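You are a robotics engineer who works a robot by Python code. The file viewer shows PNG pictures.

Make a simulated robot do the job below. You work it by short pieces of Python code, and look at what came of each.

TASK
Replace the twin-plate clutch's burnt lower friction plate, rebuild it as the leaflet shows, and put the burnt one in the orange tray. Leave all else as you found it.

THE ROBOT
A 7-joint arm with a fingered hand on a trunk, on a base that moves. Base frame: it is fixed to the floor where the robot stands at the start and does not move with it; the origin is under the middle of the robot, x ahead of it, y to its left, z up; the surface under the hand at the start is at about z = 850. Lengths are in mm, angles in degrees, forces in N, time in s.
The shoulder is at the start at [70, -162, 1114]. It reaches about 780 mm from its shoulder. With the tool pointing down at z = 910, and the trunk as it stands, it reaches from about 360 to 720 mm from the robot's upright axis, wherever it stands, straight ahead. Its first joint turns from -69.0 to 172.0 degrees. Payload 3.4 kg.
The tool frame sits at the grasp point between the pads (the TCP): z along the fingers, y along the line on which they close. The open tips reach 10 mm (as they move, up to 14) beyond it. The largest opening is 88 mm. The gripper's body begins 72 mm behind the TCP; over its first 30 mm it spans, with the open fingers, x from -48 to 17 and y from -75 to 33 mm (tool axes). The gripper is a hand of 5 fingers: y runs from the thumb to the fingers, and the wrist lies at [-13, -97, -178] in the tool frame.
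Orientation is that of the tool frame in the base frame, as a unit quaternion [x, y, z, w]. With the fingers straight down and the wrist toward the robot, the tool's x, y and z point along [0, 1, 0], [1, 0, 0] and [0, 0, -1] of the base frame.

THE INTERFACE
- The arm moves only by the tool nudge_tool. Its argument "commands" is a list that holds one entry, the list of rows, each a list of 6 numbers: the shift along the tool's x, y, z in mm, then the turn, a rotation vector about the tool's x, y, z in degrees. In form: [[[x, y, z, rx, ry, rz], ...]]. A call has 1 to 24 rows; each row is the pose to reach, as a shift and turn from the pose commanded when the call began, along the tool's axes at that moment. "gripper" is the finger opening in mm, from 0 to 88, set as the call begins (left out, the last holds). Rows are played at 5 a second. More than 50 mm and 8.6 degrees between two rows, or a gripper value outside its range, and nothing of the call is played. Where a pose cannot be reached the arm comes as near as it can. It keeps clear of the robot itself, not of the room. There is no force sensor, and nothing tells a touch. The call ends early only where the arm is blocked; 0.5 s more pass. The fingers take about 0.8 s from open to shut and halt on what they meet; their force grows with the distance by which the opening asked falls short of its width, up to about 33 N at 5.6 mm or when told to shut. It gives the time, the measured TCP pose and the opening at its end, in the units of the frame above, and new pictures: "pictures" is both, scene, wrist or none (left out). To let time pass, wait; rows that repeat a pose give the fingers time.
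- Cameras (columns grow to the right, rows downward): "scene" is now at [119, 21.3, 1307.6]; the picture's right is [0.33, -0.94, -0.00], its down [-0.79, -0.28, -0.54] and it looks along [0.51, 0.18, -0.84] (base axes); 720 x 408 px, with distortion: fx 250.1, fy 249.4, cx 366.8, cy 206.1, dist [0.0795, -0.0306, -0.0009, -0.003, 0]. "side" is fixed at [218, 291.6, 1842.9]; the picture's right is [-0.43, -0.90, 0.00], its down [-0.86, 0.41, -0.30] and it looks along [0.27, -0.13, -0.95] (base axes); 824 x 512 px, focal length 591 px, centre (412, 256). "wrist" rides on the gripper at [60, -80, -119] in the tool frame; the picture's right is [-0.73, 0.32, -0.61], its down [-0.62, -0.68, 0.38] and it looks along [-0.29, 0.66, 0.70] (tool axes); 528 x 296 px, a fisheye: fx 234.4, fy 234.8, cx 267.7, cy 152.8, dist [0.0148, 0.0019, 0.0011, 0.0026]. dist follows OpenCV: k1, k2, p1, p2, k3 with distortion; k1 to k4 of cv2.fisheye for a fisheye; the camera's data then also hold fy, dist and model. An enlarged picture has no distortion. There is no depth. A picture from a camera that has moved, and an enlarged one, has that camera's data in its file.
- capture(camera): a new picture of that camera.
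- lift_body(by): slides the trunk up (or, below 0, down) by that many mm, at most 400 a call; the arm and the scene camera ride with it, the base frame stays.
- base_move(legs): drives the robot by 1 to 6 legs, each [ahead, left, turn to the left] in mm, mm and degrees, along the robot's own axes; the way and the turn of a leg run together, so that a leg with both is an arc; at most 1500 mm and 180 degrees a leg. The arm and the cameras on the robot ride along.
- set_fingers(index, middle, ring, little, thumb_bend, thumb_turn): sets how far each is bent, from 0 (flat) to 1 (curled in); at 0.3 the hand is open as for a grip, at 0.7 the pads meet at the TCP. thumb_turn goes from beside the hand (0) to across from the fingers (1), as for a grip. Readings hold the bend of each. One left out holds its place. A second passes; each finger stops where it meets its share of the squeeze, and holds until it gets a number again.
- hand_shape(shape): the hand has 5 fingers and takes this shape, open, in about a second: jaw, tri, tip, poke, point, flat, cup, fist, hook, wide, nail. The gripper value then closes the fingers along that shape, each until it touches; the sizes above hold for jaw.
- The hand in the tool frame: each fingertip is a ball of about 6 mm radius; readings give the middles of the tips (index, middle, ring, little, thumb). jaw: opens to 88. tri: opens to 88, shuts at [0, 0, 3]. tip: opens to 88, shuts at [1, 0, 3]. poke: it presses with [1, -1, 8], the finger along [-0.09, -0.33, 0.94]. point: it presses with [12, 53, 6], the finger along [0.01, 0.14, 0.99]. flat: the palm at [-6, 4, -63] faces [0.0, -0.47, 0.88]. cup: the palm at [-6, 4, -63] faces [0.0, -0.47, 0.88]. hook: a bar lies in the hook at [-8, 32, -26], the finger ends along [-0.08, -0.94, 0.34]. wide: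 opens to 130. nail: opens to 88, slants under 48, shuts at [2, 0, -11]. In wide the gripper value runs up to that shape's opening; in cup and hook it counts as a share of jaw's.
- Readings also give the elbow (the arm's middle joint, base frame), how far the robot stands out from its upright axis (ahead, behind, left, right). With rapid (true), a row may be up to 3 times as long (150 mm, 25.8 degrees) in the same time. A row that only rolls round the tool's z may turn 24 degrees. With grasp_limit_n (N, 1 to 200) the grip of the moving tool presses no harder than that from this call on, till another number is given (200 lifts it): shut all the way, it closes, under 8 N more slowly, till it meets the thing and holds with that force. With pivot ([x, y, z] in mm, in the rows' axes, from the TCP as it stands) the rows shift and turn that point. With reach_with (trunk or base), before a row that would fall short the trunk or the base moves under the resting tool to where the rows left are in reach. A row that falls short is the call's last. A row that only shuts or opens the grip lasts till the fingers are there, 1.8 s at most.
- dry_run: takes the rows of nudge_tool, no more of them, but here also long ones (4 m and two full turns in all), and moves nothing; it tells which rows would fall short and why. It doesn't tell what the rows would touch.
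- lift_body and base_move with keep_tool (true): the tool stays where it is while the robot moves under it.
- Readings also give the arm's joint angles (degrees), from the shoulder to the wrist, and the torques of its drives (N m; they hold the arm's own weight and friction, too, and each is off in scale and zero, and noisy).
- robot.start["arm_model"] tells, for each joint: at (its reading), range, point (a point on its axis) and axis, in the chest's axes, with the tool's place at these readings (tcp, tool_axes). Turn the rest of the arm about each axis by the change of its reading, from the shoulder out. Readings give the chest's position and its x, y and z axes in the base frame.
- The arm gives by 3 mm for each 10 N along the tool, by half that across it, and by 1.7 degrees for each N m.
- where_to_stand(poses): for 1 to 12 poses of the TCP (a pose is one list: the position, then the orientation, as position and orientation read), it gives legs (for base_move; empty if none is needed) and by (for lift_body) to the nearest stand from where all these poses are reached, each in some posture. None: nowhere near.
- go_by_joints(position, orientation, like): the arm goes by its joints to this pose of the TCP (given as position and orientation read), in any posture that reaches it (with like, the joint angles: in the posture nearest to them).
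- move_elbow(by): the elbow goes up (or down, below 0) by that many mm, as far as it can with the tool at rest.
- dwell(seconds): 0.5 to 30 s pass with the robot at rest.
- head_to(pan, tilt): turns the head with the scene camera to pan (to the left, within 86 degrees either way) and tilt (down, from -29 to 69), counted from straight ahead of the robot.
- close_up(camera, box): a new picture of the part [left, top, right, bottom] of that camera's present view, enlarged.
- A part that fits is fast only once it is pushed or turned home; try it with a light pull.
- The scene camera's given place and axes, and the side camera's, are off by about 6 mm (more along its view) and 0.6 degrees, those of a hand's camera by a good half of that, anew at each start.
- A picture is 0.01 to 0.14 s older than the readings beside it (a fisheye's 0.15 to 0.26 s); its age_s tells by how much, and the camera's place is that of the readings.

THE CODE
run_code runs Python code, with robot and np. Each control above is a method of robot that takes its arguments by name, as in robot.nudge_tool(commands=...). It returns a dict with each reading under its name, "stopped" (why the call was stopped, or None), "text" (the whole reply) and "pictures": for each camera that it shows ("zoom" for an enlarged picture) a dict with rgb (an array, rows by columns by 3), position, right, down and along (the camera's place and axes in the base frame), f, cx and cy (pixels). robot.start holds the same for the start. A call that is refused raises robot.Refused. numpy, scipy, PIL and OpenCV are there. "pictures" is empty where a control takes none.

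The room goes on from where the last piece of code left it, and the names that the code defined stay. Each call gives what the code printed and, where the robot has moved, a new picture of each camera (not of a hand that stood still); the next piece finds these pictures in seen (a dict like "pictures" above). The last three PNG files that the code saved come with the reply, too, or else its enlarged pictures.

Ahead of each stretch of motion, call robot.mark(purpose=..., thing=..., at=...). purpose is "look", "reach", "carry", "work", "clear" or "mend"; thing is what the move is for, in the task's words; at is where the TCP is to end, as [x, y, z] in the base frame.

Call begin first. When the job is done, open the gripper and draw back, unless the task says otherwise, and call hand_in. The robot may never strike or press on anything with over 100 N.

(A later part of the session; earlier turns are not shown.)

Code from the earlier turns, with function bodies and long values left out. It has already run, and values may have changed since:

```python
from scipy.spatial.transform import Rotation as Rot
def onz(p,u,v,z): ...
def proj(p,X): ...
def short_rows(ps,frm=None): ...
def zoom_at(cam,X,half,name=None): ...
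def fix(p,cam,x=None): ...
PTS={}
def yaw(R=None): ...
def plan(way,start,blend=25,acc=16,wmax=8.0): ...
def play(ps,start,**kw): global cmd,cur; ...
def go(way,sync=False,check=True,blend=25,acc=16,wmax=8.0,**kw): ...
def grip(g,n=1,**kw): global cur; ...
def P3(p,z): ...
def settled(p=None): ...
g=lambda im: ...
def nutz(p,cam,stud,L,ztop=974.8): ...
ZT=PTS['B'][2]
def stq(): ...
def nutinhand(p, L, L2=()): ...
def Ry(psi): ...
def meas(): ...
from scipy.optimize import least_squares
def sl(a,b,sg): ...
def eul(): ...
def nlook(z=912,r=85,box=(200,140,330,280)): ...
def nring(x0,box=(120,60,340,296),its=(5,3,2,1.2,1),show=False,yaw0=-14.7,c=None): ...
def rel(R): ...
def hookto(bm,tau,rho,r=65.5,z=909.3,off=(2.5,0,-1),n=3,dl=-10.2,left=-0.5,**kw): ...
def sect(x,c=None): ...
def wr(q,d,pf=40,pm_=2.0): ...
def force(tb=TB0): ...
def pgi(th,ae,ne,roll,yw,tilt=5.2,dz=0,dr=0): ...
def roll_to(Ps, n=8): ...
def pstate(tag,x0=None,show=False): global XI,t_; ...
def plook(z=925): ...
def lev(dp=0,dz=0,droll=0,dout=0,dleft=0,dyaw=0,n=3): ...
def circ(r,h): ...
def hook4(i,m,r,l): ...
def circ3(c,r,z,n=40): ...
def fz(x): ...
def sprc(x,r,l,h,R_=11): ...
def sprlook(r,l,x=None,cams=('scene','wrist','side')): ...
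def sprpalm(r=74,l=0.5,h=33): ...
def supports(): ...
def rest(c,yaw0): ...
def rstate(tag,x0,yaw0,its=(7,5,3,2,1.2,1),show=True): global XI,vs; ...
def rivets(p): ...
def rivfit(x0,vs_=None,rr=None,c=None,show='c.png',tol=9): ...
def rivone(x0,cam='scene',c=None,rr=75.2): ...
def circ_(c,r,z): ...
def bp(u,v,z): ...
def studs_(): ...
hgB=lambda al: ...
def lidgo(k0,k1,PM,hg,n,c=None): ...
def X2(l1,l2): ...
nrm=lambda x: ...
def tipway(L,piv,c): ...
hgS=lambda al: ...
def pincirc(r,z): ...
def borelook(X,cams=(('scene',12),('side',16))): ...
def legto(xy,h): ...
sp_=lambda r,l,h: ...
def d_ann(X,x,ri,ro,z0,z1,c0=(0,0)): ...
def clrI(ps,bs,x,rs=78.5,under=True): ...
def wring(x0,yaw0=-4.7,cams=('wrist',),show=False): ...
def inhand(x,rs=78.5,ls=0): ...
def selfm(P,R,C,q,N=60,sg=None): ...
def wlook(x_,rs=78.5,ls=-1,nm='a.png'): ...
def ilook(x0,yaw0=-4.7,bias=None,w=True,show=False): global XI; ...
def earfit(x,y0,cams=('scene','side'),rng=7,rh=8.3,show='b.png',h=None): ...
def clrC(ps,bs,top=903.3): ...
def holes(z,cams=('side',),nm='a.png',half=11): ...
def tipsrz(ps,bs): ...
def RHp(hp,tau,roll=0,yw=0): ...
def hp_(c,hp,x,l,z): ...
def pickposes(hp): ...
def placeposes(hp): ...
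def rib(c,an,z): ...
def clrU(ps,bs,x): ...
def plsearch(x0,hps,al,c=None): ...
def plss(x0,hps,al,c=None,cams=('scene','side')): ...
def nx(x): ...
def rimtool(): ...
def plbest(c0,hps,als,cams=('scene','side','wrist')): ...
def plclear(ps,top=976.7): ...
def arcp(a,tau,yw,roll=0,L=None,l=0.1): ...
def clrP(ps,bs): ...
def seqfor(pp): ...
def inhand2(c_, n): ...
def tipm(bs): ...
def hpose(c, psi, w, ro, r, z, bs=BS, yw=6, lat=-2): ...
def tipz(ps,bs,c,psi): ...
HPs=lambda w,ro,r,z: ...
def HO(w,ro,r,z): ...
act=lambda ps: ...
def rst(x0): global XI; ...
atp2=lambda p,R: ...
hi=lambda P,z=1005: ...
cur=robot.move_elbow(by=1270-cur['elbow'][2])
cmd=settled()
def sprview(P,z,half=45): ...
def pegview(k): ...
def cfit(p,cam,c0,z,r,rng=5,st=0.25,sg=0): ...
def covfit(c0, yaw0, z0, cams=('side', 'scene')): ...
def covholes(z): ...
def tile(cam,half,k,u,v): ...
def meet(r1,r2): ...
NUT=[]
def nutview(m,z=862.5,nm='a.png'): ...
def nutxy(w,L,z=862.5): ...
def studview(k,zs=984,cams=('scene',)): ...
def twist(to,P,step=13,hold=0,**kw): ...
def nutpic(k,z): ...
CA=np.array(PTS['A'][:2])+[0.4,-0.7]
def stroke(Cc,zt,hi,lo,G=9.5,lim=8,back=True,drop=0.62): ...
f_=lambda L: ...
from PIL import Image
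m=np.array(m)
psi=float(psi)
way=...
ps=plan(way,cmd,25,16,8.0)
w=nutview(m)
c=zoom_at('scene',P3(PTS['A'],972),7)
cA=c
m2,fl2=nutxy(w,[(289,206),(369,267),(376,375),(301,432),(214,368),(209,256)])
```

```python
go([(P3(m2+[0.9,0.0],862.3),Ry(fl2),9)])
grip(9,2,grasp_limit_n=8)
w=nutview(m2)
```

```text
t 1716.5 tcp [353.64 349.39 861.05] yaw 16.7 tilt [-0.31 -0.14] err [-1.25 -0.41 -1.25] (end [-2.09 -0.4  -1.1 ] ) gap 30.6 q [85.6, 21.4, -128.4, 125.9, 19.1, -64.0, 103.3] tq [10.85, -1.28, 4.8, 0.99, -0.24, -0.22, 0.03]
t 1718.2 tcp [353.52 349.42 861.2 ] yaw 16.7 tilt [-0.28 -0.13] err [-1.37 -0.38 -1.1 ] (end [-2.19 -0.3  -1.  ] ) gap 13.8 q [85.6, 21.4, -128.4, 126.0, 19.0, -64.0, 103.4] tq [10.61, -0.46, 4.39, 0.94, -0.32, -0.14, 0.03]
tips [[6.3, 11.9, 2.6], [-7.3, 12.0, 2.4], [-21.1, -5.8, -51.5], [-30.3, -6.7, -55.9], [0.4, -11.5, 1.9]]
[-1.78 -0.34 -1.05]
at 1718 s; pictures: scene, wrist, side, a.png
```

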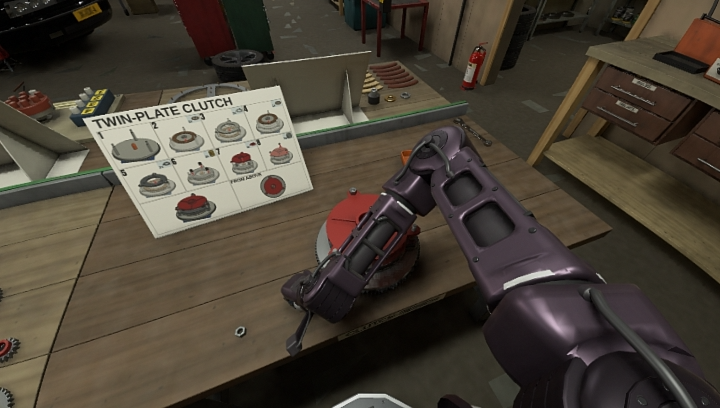

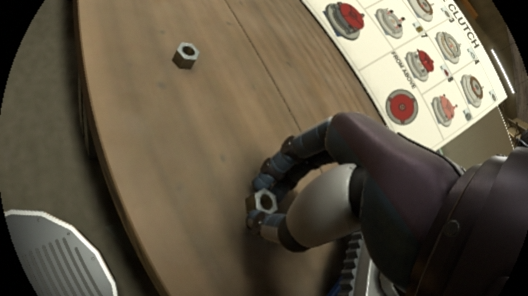

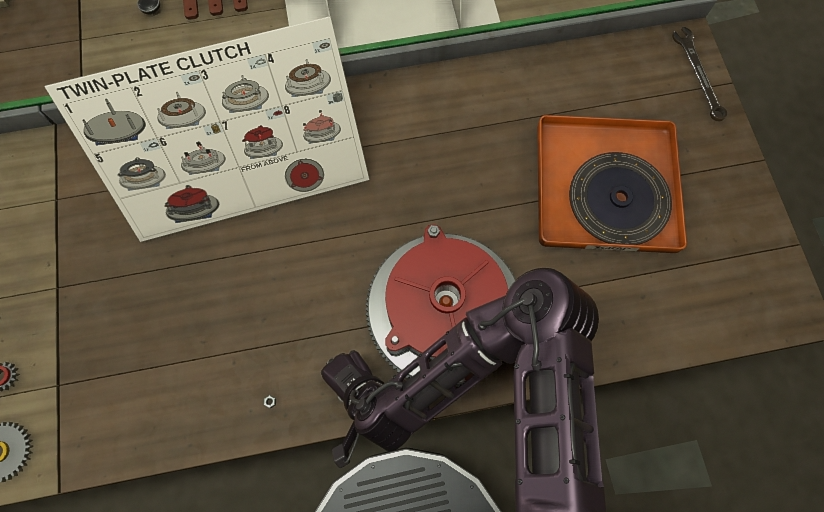

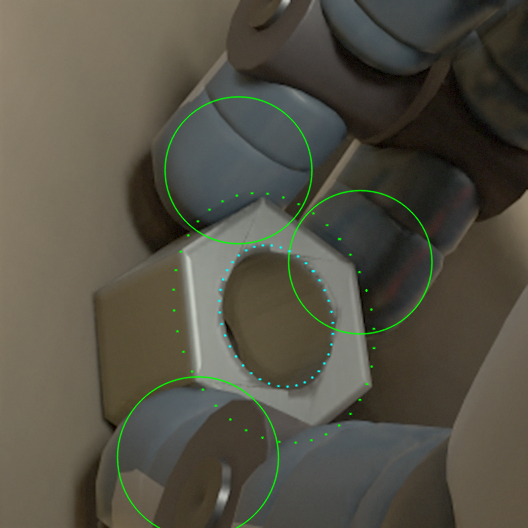

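```python
x,e=nutinhand(w,[(266,198),(354,261),(371,386),(314,425),(196,376),(186,248)],[(95,294),(104,420)]);print(x,e)
hi,lo=135,-45
off=Ry(hi)@np.array([x[0],x[1],0]);print(off)
Cc=PTS['C'][:2]-off[:2]
robot.mark(purpose='carry',thing='second nut',at=[Cc[0],Cc[1],975])
go([(P3(m2,890),Ry(fl2),12,10),(P3(m2+[0,-8],1000),Ry(fl2+45),30,25),(P3(Cc+[0,25],1018),Ry(hi-20),30,18),(P3(Cc,997),Ry(hi),12)])
w,c,s_=studview('C',cams=('scene','side'))
```

```text
[ 0.3   0.1  -2.21 56.3 ] 2.1619355047714315
[-0.29 -0.14  0.  ]
t 1723.4 tcp [365.51 251.78 996.15] yaw 135.0 tilt [-0.07 -0.14] err [-1.19  0.51 -0.85] (end [-1.7  -0.47 -1.  ] ) gap 13.0 q [99.1, 33.7, -112.0, 94.2, 134.7, -76.4, -100.6] tq [12.4, -1.39, 5.41, -0.59, 0.47, -0.06, 0.02]
[-1.44  0.02 -0.92] [[6.3, 11.9, 2.6], [-6.7, 11.3, 2.9], [-20.6, -3.9, -54.9], [-31.1, -4.7, -59.2], [1.2, -11.6, 1.7]]
at 1723 s; pictures: scene, wrist, side, a.png, b.png, c.png
```

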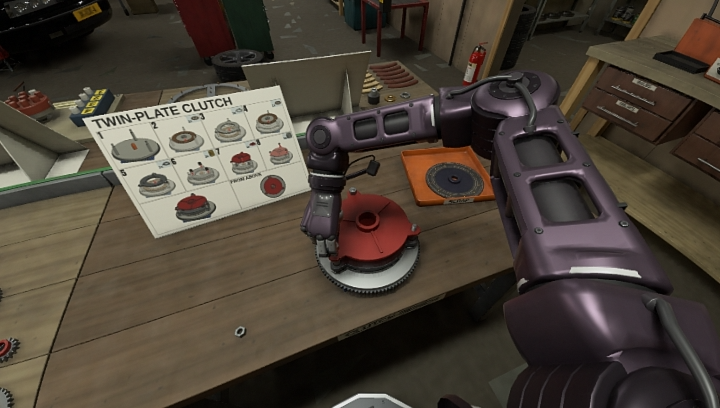

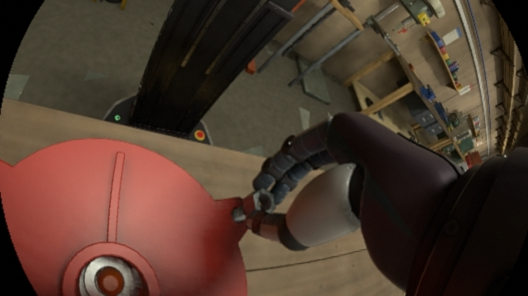

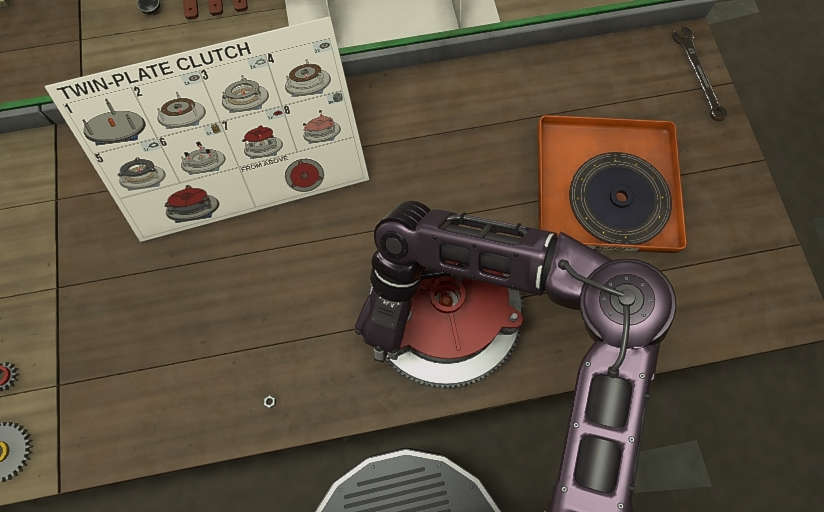

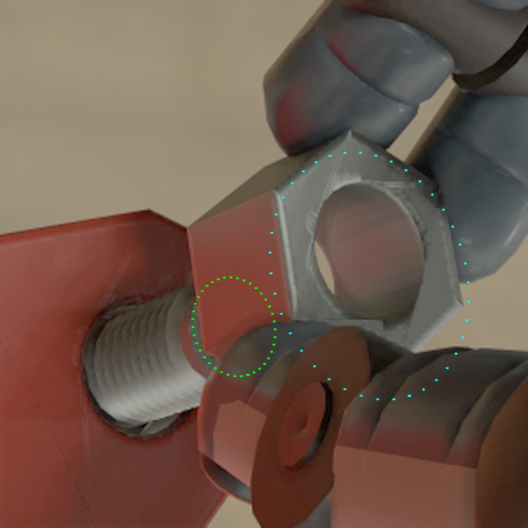

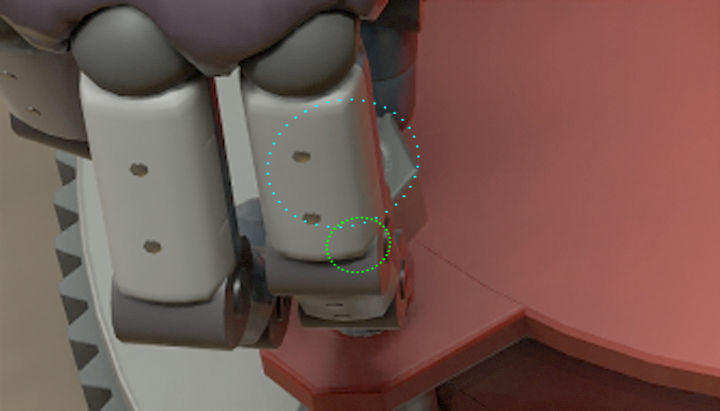

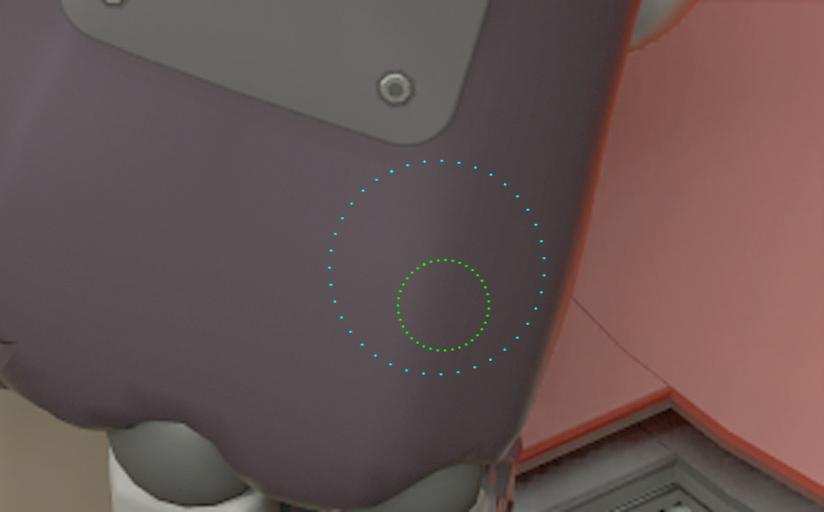

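```python
im=Image.fromarray(g(w['rgb'])).resize((1056,1056),Image.BICUBIC);im.save('a.png')
```

```text
at 1723 s; pictures: a.png
```

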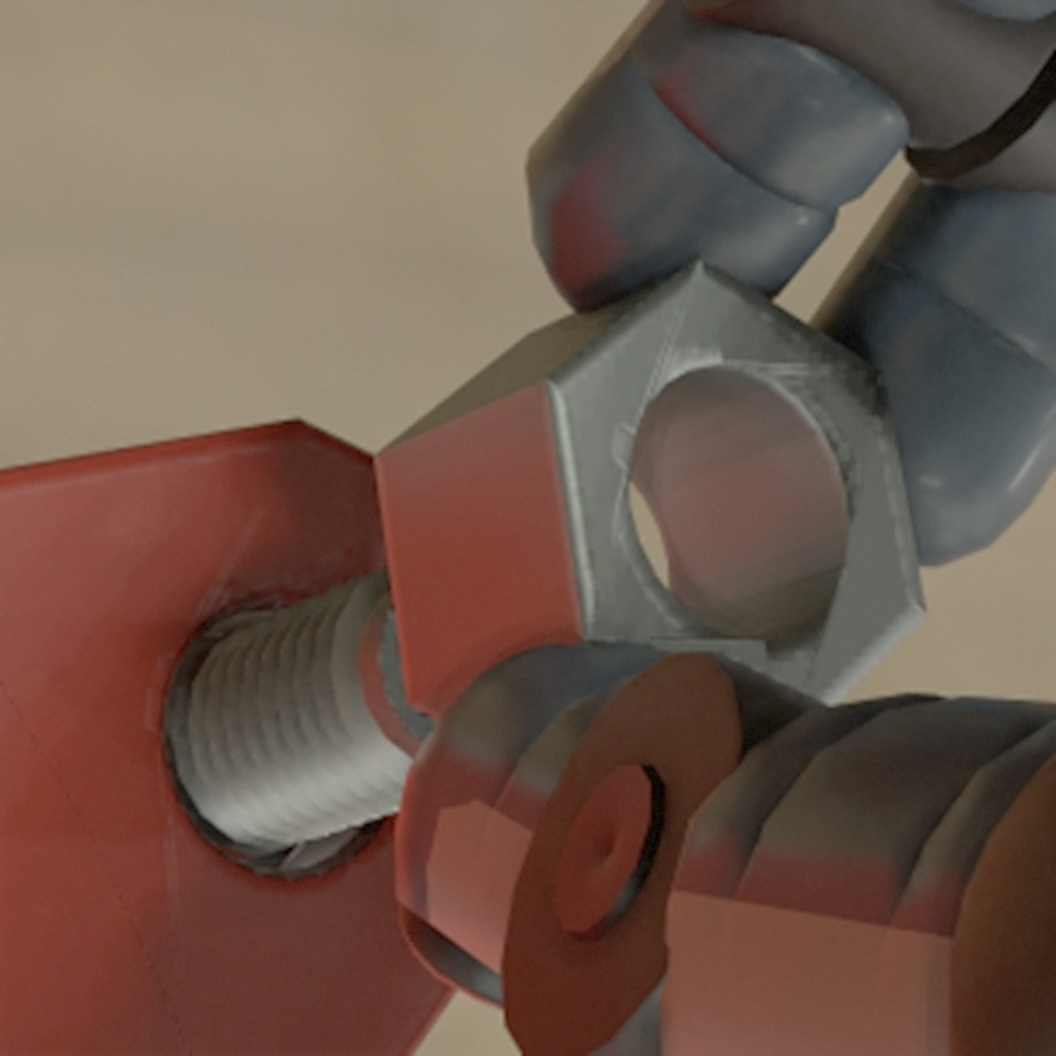

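```python
def nut6(p,top,bot,cam='wrist',sc=2.,z0=None,prior=0.0):
    # top/bot: dict corner index (clockwise seen from above) -> pixel
    q_=fix(p,cam);p0,R_=settled(p) if cam=='wrist' else meas()
    def pts(x):
        Rn=Rot.from_rotvec(np.radians([x[3],x[4],0])).as_matrix()
        P=[];
        for D,dz in((top,0),(bot,-12)):
            for k in D:
                a=np.radians(x[5]-60*k);P.append(x[:3]+Rn@np.array([9.78*np.cos(a),9.78*np.sin(a),dz]))
        return np.array(P),Rn
    obs=np.array(list(top.values())+list(bot.values()),float)/sc
    def res(x):
        r=(proj(q_,pts(x)[0])-obs).ravel()
        if z0 is not None: r=np.r_[r,prior*(x[2]-z0)]
        return r
    s=min([least_squares(res,np.r_[p0,0,0,a]) for a in range(0,360,60)],key=lambda s:s.cost)
    Rn=pts(s.x)[1];print('top',s.x[:3].round(2),'axis',np.degrees(Rn[:2,2]).round(1),'flat',round((s.x[5]+30)%60,1),'bot',(s.x[:3]-12*Rn[:,2]).round(2),'tool',(R_.T@(s.x[:3]-p0)).round(2),'err',np.abs(s.fun).max().round(1))
    return s.x,Rn
top={0:(700,258),1:(878,366),2:(927,610),4:(585,640),5:(550,380)};bot={5:(375,458),4:(410,705),0:(530,335)}
x,Rn=nut6(w,top,bot)
x,Rn=nut6(w,top,bot,z0=meas()[0][2]+1.0,prior=3)
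q_=fix(w,'wrist')
# hole in cover, z=962
H=np.array([onz(q_,u/2,v/2,962)[:2] for u,v in [(163,735),(185,645),(245,598),(200,835),(290,880),(350,860)]])
s=least_squares(lambda x:np.hypot(*(H-x[:2]).T)-x[2],[366,251,6]);print('hole',s.x,s.fun)
print(PTS['C'],meas()[0],cmd[0])
```

```text
top [364.73 250.69 997.7 ] axis [0.4 0.7] flat 21.7 bot [364.66 250.55 985.71] tool [ 1.32 -0.22 -1.55] err 2.2
top [364.7  250.96 997.36] axis [0.4 0.6] flat 21.7 bot [364.62 250.82 985.36] tool [ 1.15 -0.01 -1.2 ] err 2.3
hole [366.99 250.61   6.34] [-0.06 -0.01  0.03  0.05  0.03 -0.04]
[366.41 251.13 976.73] [365.25 251.29 996.08] [366.7  251.27 997.  ]
at 1723 s; pictures: none, as the robot has not moved
```

```python
Cn=cmd[0][:2]+[2.0,0.1]
go([(P3(Cn,992),Ry(hi),4,2),(P3(Cn,983),Ry(hi),4)])
w=zoom_at('wrist',P3(PTS['C'],978),30);Image.fromarray(g(w['rgb'])).resize((1056,1056),Image.BICUBIC).save('a.png');print(meas()[0]-cmd[0],cur['fingertips'])
```

```text
t 1725.3 tcp [367.95 253.1  983.42] yaw 135.0 tilt [-0.02 -0.03] err [-0.75  1.73  0.42] (end [0.1  1.13 0.  ] ) gap 13.1 q [97.2, 32.8, -112.0, 92.8, 133.7, -75.7, -101.3] tq [12.9, -0.9, 5.69, 0.12, 0.78, 0.12, 0.0]
[-0.32  1.43  0.21] [[7.5, 12.7, 2.9], [-6.5, 10.4, 1.7], [-20.6, -3.9, -54.9], [-31.1, -4.7, -59.2], [1.2, -11.6, 1.7]]
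at 1725 s; pictures: scene, wrist, side, a.png
```

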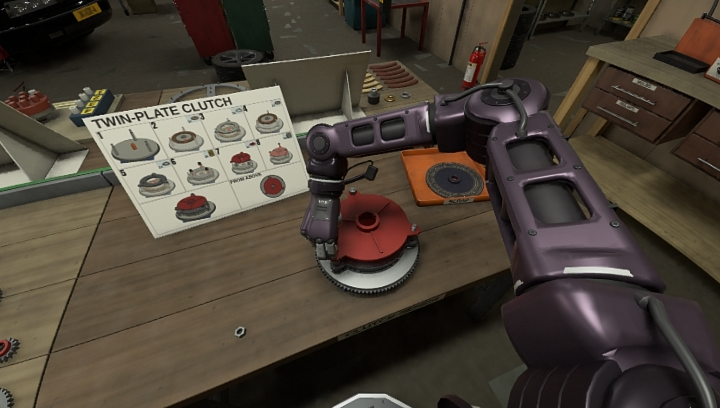

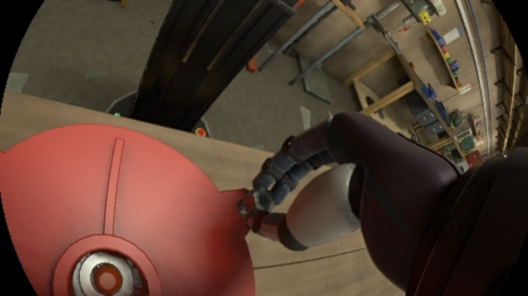

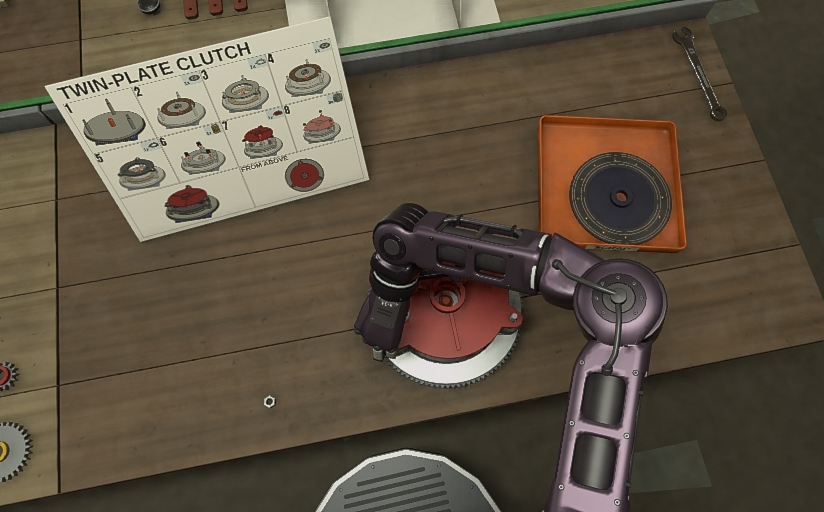

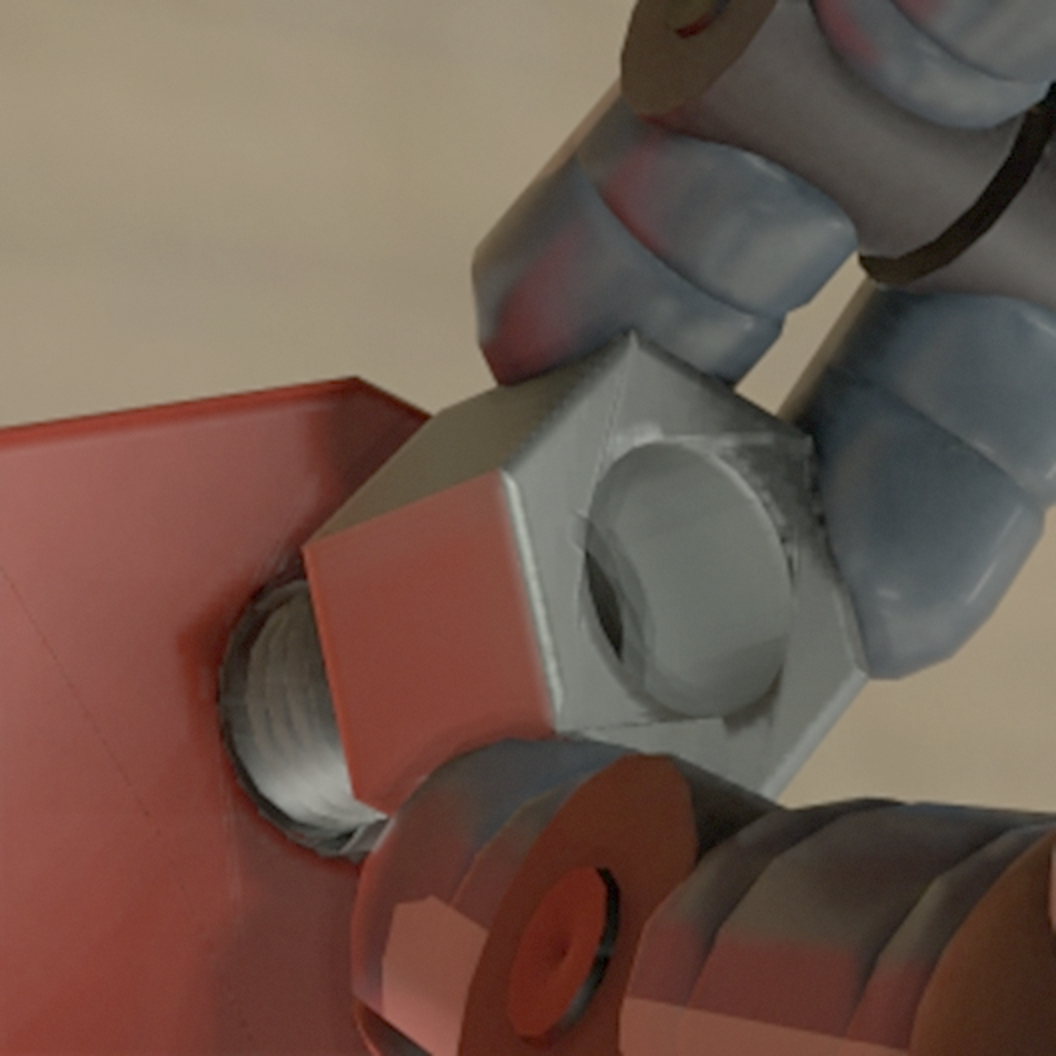

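```python
top={0:(633,330),1:(812,437),2:(870,673),4:(556,735),5:(502,468)};bot={5:(302,546),4:(355,797),0:(450,405)}
x,Rn=nut6(w,top,bot)
x,Rn=nut6(w,top,bot,z0=meas()[0][2]+1.3,prior=3)
q_=fix(w,'wrist')
H=np.array([onz(q_,u/2,v/2,962)[:2] for u,v in [(218,700),(235,625),(280,575),(240,785),(300,845),(345,860)]])
s=least_squares(lambda x:np.hypot(*(H-x[:2]).T)-6.34,[366,251]);print('hole',s.x,s.fun)
print(PTS['C'],meas()[0],cmd[0])
```

```text
top [366.16 251.72 985.91] axis [1.9 4.5] flat 26.3 bot [365.76 250.77 973.95] tool [ 2.24  0.29 -2.48] err 3.1
top [366.08 252.31 985.15] axis [2.  4.5] flat 26.4 bot [365.66 251.37 973.19] tool [ 1.88  0.76 -1.73] err 2.8
hole [365.94 251.28] [-0.01 -0.05  0.02  0.05 -0.01 -0.02]
[366.41 251.13 976.73] [368.37 252.8  983.21] [368.7  251.37 983.  ]
at 1725 s; pictures: none, as the robot has not moved
```

```python
Cn=cmd[0][:2]+[-0.7,-1.3]
go([(P3(Cn,981),Ry(hi),2,1),(P3(Cn,975),Ry(hi),3)])
w=zoom_at('wrist',P3(PTS['C'],975),30);Image.fromarray(g(w['rgb'])).resize((1056,1056),Image.BICUBIC).save('a.png');print(meas()[0]-cmd[0],cur['fingertips'])
```

```text
t 1726.5 tcp [368.83 252.22 975.9 ] yaw 135.0 tilt [-0.07 -0.17] err [0.84 2.15 0.9 ] (end [-0.2   2.33  0.9 ] ) gap 12.8 q [96.4, 33.0, -112.1, 92.7, 133.0, -75.3, -101.6] tq [11.52, -1.95, 5.22, -0.12, 0.82, -0.19, -0.04]
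[0.32 2.24 0.9 ] [[7.5, 12.4, 2.8], [-7.5, 10.0, 1.9], [-20.6, -3.9, -54.9], [-31.1, -4.7, -59.2], [-0.5, -13.0, 2.0]]
at 1727 s; pictures: scene, wrist, side, a.png
```

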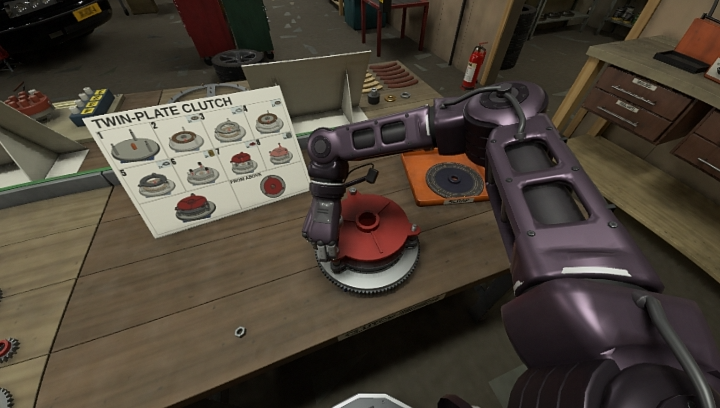

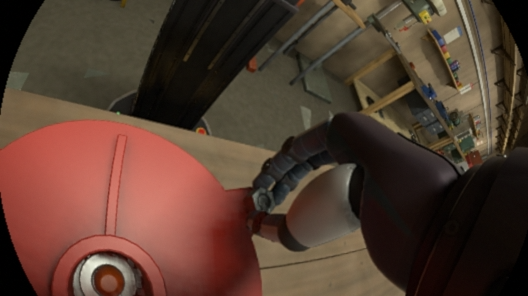

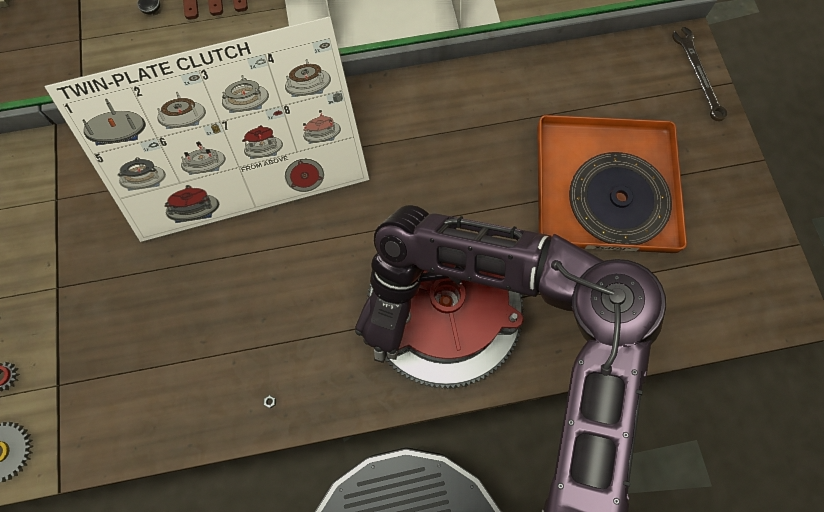

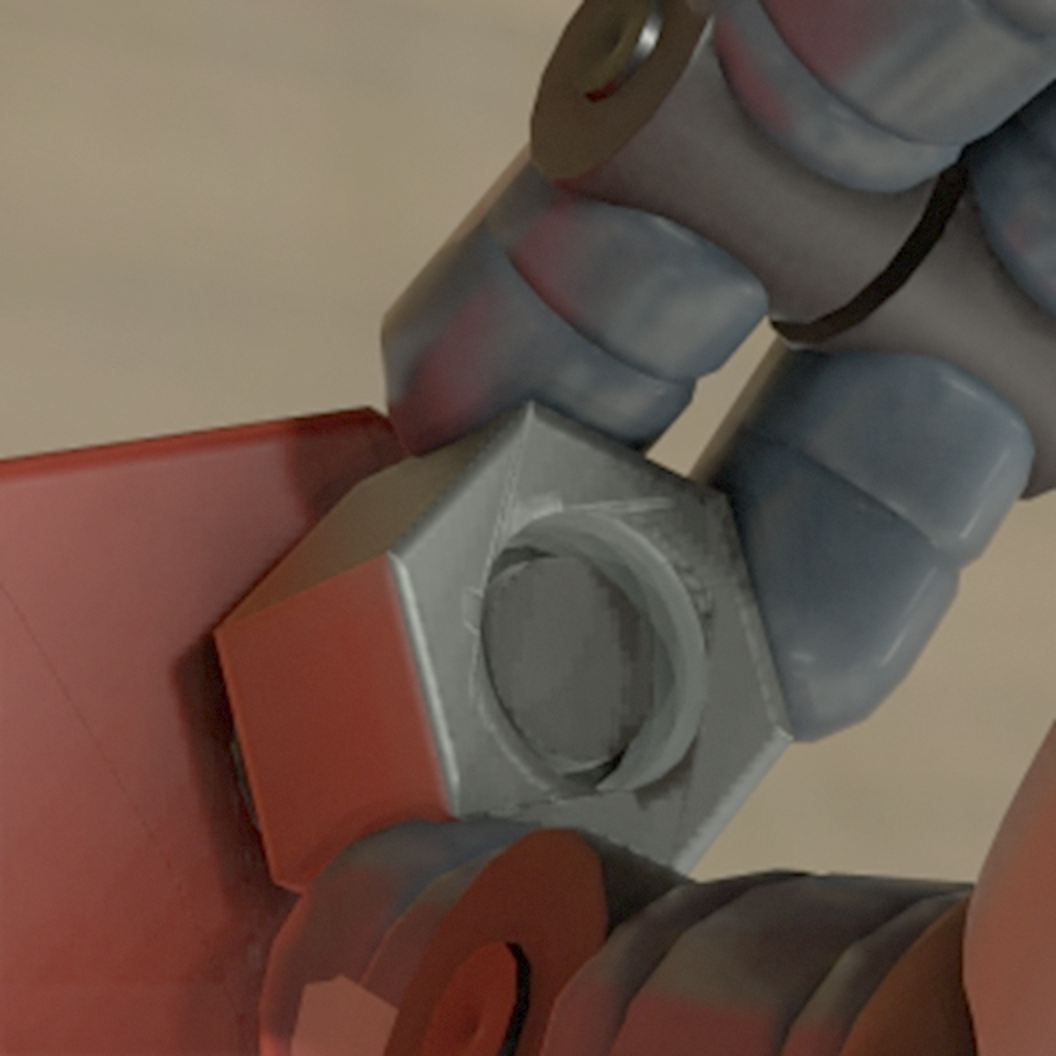

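```python
top={0:(532,400),1:(722,497),2:(792,737),4:(450,815),5:(390,552)};bot={5:(215,635),4:(275,882),0:(358,482)}
x,Rn=nut6(w,top,bot,z0=978.3,prior=3)
CC=np.array([366.4,251.0])
def twist_off(to,C,z,off0,off1,step=13,**kw):
    y0=yaw(cmd[1]);y0=y0+360 if y0<-140 else y0
    d=to-y0;n=max(2,int(np.ceil(abs(d)/step))+1);w_=np.r_[0.5,np.ones(n-2),0.5];s=np.cumsum(w_)/w_.sum()
    f=lambda a:P3(C,cmd[0][2]+(z-cmd[0][2])*a)-Ry(y0+d*a)@np.r_[np.array(off0)*(1-a)+np.array(off1)*a,0]
    e0=cmd[0]-f(0)
    ps=[(f(a)+e0*max(0,1-3*a),Ry(y0+d*a)) for a in s]
    sh,t=short_rows(ps,cmd)
    if sh: print('DRY',t);raise RuntimeError('unreachable')
    if not play(ps,cmd,**kw): raise RuntimeError('stopped')
    print(cur['time'],stq())
robot.mark(purpose='work',thing='second nut',at=[CC[0],CC[1],975])
twist_off(lo,CC,975.0,[1.6,0.3],[1.0,0.0])
w=zoom_at('wrist',P3(PTS['C'],975),30);Image.fromarray(g(w['rgb'])).resize((1056,1056),Image.BICUBIC).save('a.png');print(meas()[0]-cmd[0],cur['fingertips'])
```

```text
top [367.57 250.25 978.45] axis [0.  0.3] flat 27.7 bot [367.56 250.19 966.45] tool [ 2.3  -0.5  -2.54] err 1.7
1730.1 yaw -45 err [-2.69 -0.96  0.52] gap 13.7 tips [[8.3, 12.7, 2.7], [-6.7, 10.6, 2.0], [0.0, -10.8, 2.7]]
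[-2.79 -0.33  0.41] [[8.3, 12.7, 2.7], [-6.7, 10.6, 2.0], [-20.6, -3.9, -54.9], [-31.1, -4.7, -59.2], [0.0, -10.8, 2.7]]
at 1730 s; pictures: scene, wrist, side, a.png
```

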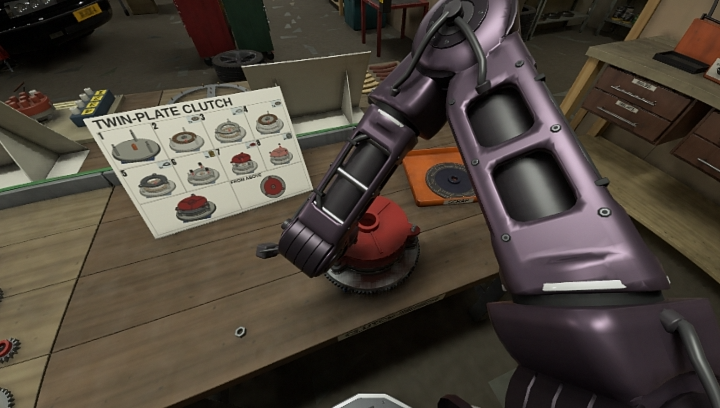

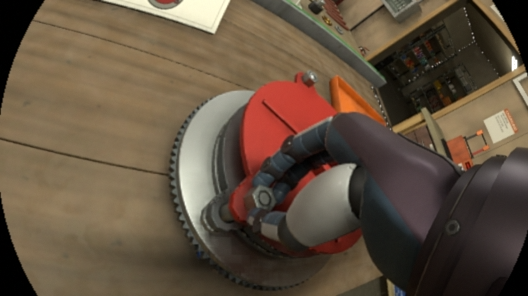

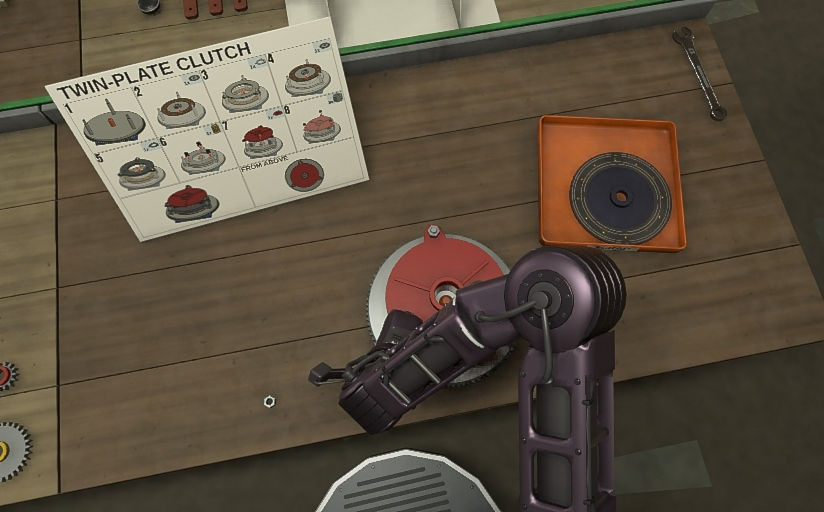

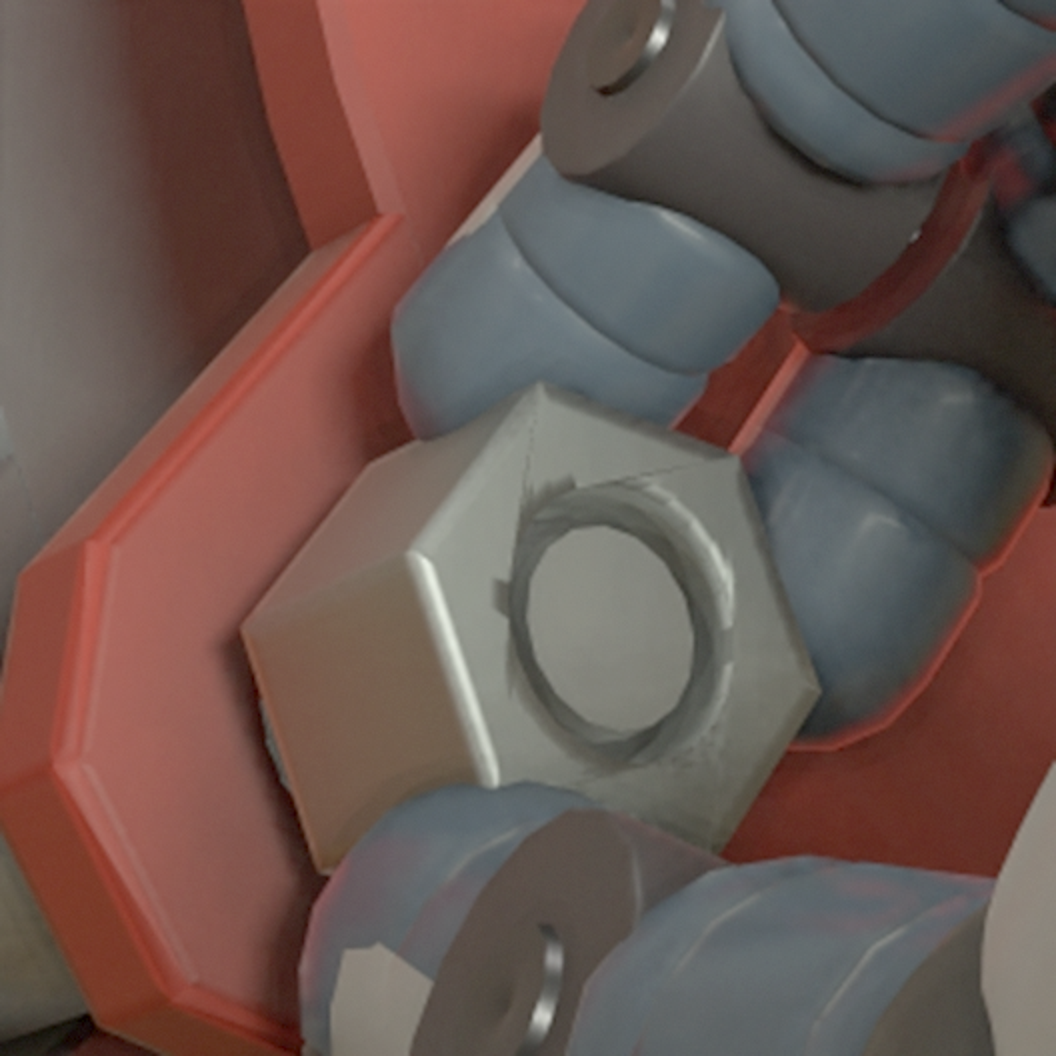

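```python
print(nutz(w,'wrist',(611/2,631/2),[(u/2,v/2) for u,v in [(540,383),(738,457),(820,690),(495,787),(413,552)]],ZT))
CC=np.array([366.6,250.8])
twist(hi,P3(CC,975.6),step=22,hold=1,gripper=26)
zt=977.6;B=[]
for i in range(3):
    B.append(stroke(CC,zt,hi,lo));zt-=.7
w=zoom_at('wrist',P3(PTS['C'],974),30);Image.fromarray(g(w['rgb'])).resize((1056,1056),Image.BICUBIC).save('a.png')
Image.fromarray(np.hstack([g(b['rgb']) for b in B])).save('b.png')
```

```text
{'c': array([365.67, 249.8 ]), 'z': np.float64(977.58), 'flat': np.float64(32.7), 'R': np.float64(9.76), 'err': np.float64(0.66)}
1733.9 yaw 135 err [-2.03  2.02  1.71] gap 26.5 tips [[7.2, 19.1, 4.3], [-7.0, 18.4, 2.3], [0.6, -18.7, 2.4]]
1738.5 yaw -45 err [-1.93 -0.35  0.46] gap 13.9 tips [[7.1, 12.0, 3.1], [-8.3, 10.1, 1.9], [0.8, -12.4, 2.8]]
1743.1 yaw 135 err [-0.34  0.91 -0.43] gap 26.8 tips [[7.2, 19.2, 3.5], [-6.8, 18.7, 3.7], [-0.3, -20.0, 2.2]]
1747.5 yaw -45 err [-1.34  0.05  0.73] gap 12.3 tips [[7.1, 12.2, 2.6], [-8.0, 9.8, 3.4], [0.4, -12.0, 2.3]]
1751.1 yaw 135 err [-0.81  0.77  0.83] gap 26.9 tips [[7.0, 19.0, 4.2], [-6.8, 18.6, 3.5], [-0.1, -20.2, 1.7]]
1755.8 yaw -45 err [-1.14 -0.36 -0.37] gap 16.3 tips [[7.3, 12.2, 3.7], [-7.5, 11.0, 2.4], [1.0, -12.4, 1.3]]
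1759.6 yaw 135 err [-0.9   1.09  0.78] gap 25.5 tips [[7.8, 19.1, 3.4], [-7.4, 19.8, 3.3], [0.3, -20.2, 3.1]]
at 1760 s; pictures: scene, wrist, side, a.png, b.png
```

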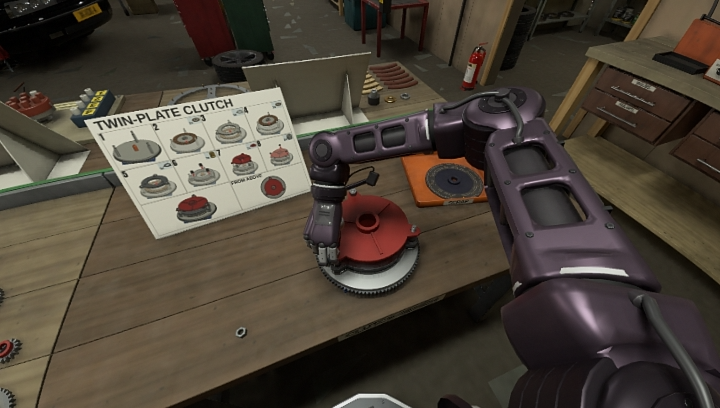

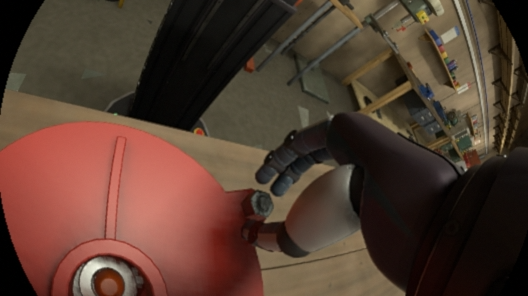

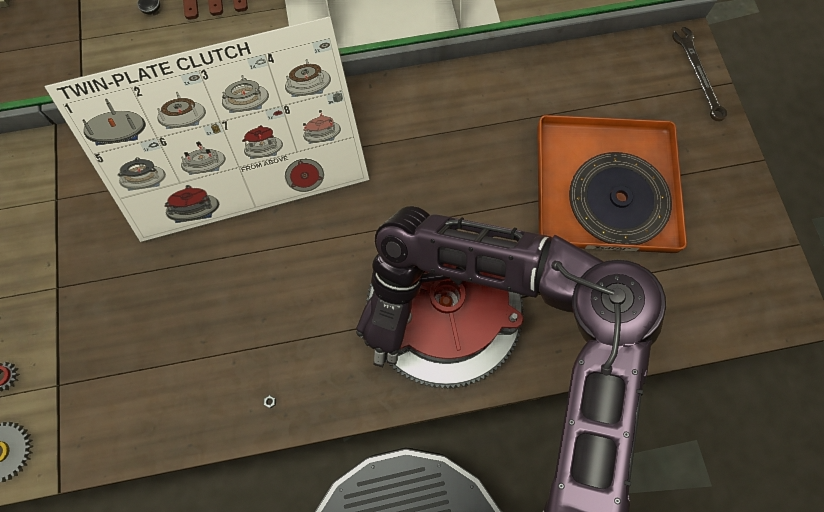

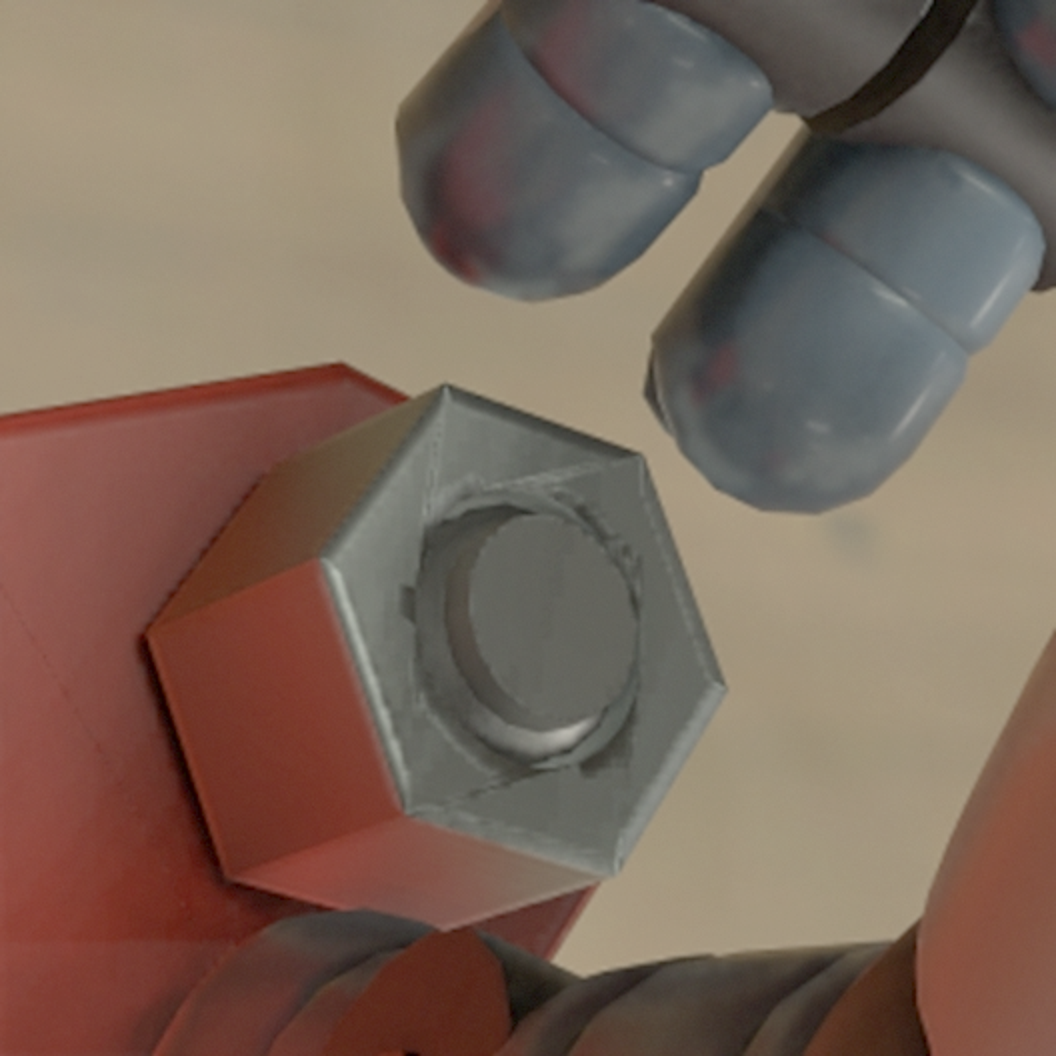

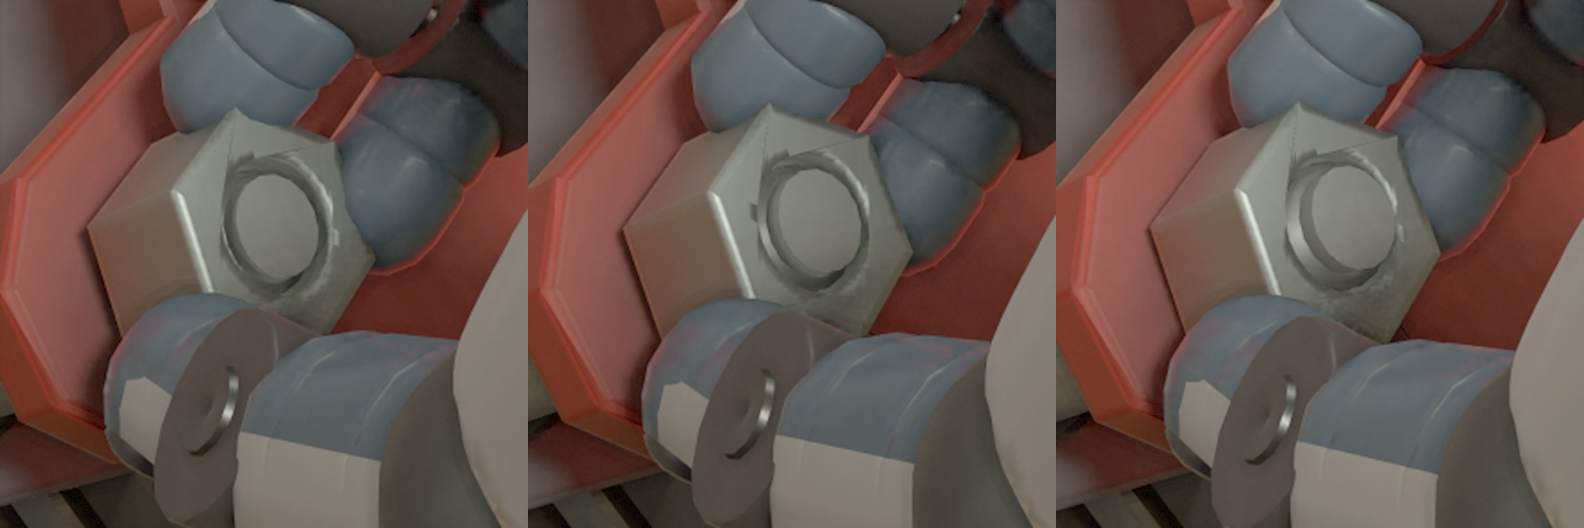

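```python
print(nutz(w,'wrist',(553/2,622/2),[(u/2,v/2) for u,v in [(446,384),(642,453),(727,686),(616,874),(405,813),(322,558)]],ZT))
B=[stroke(CC,zt,hi,lo)];zt-=.4
B.append(stroke(CC,zt,hi,lo,back=False));print(cur['joint torques'])
w=zoom_at('wrist',P3(PTS['C'],974),30);Image.fromarray(g(w['rgb'])).resize((1056,1056),Image.BICUBIC).save('a.png')
Image.fromarray(np.hstack([g(b['rgb']) for b in B])).save('b.png')
```

```text
{'c': array([365.98, 249.06]), 'z': np.float64(975.37), 'flat': np.float64(33.9), 'R': np.float64(9.7), 'err': np.float64(0.31)}
1764.2 yaw -45 err [-1.3   1.46  0.03] gap 14.0 tips [[7.5, 12.4, 3.1], [-8.4, 10.8, 1.9], [-0.2, -10.6, 2.4]]
1768.0 yaw 135 err [-1.42  0.84  0.34] gap 27.0 tips [[6.7, 18.7, 3.1], [-6.3, 19.1, 3.4], [-0.2, -19.2, 2.1]]
1772.6 yaw -45 err [-0.18  0.61  0.81] gap 10.6 tips [[6.3, 12.1, 4.2], [-6.8, 10.7, 3.8], [-0.6, -12.1, 2.2]]
[10.26, -1.63, 4.83, -0.46, -0.29, -0.15, 0.0]
at 1773 s; pictures: scene, wrist, side, a.png, b.png
```

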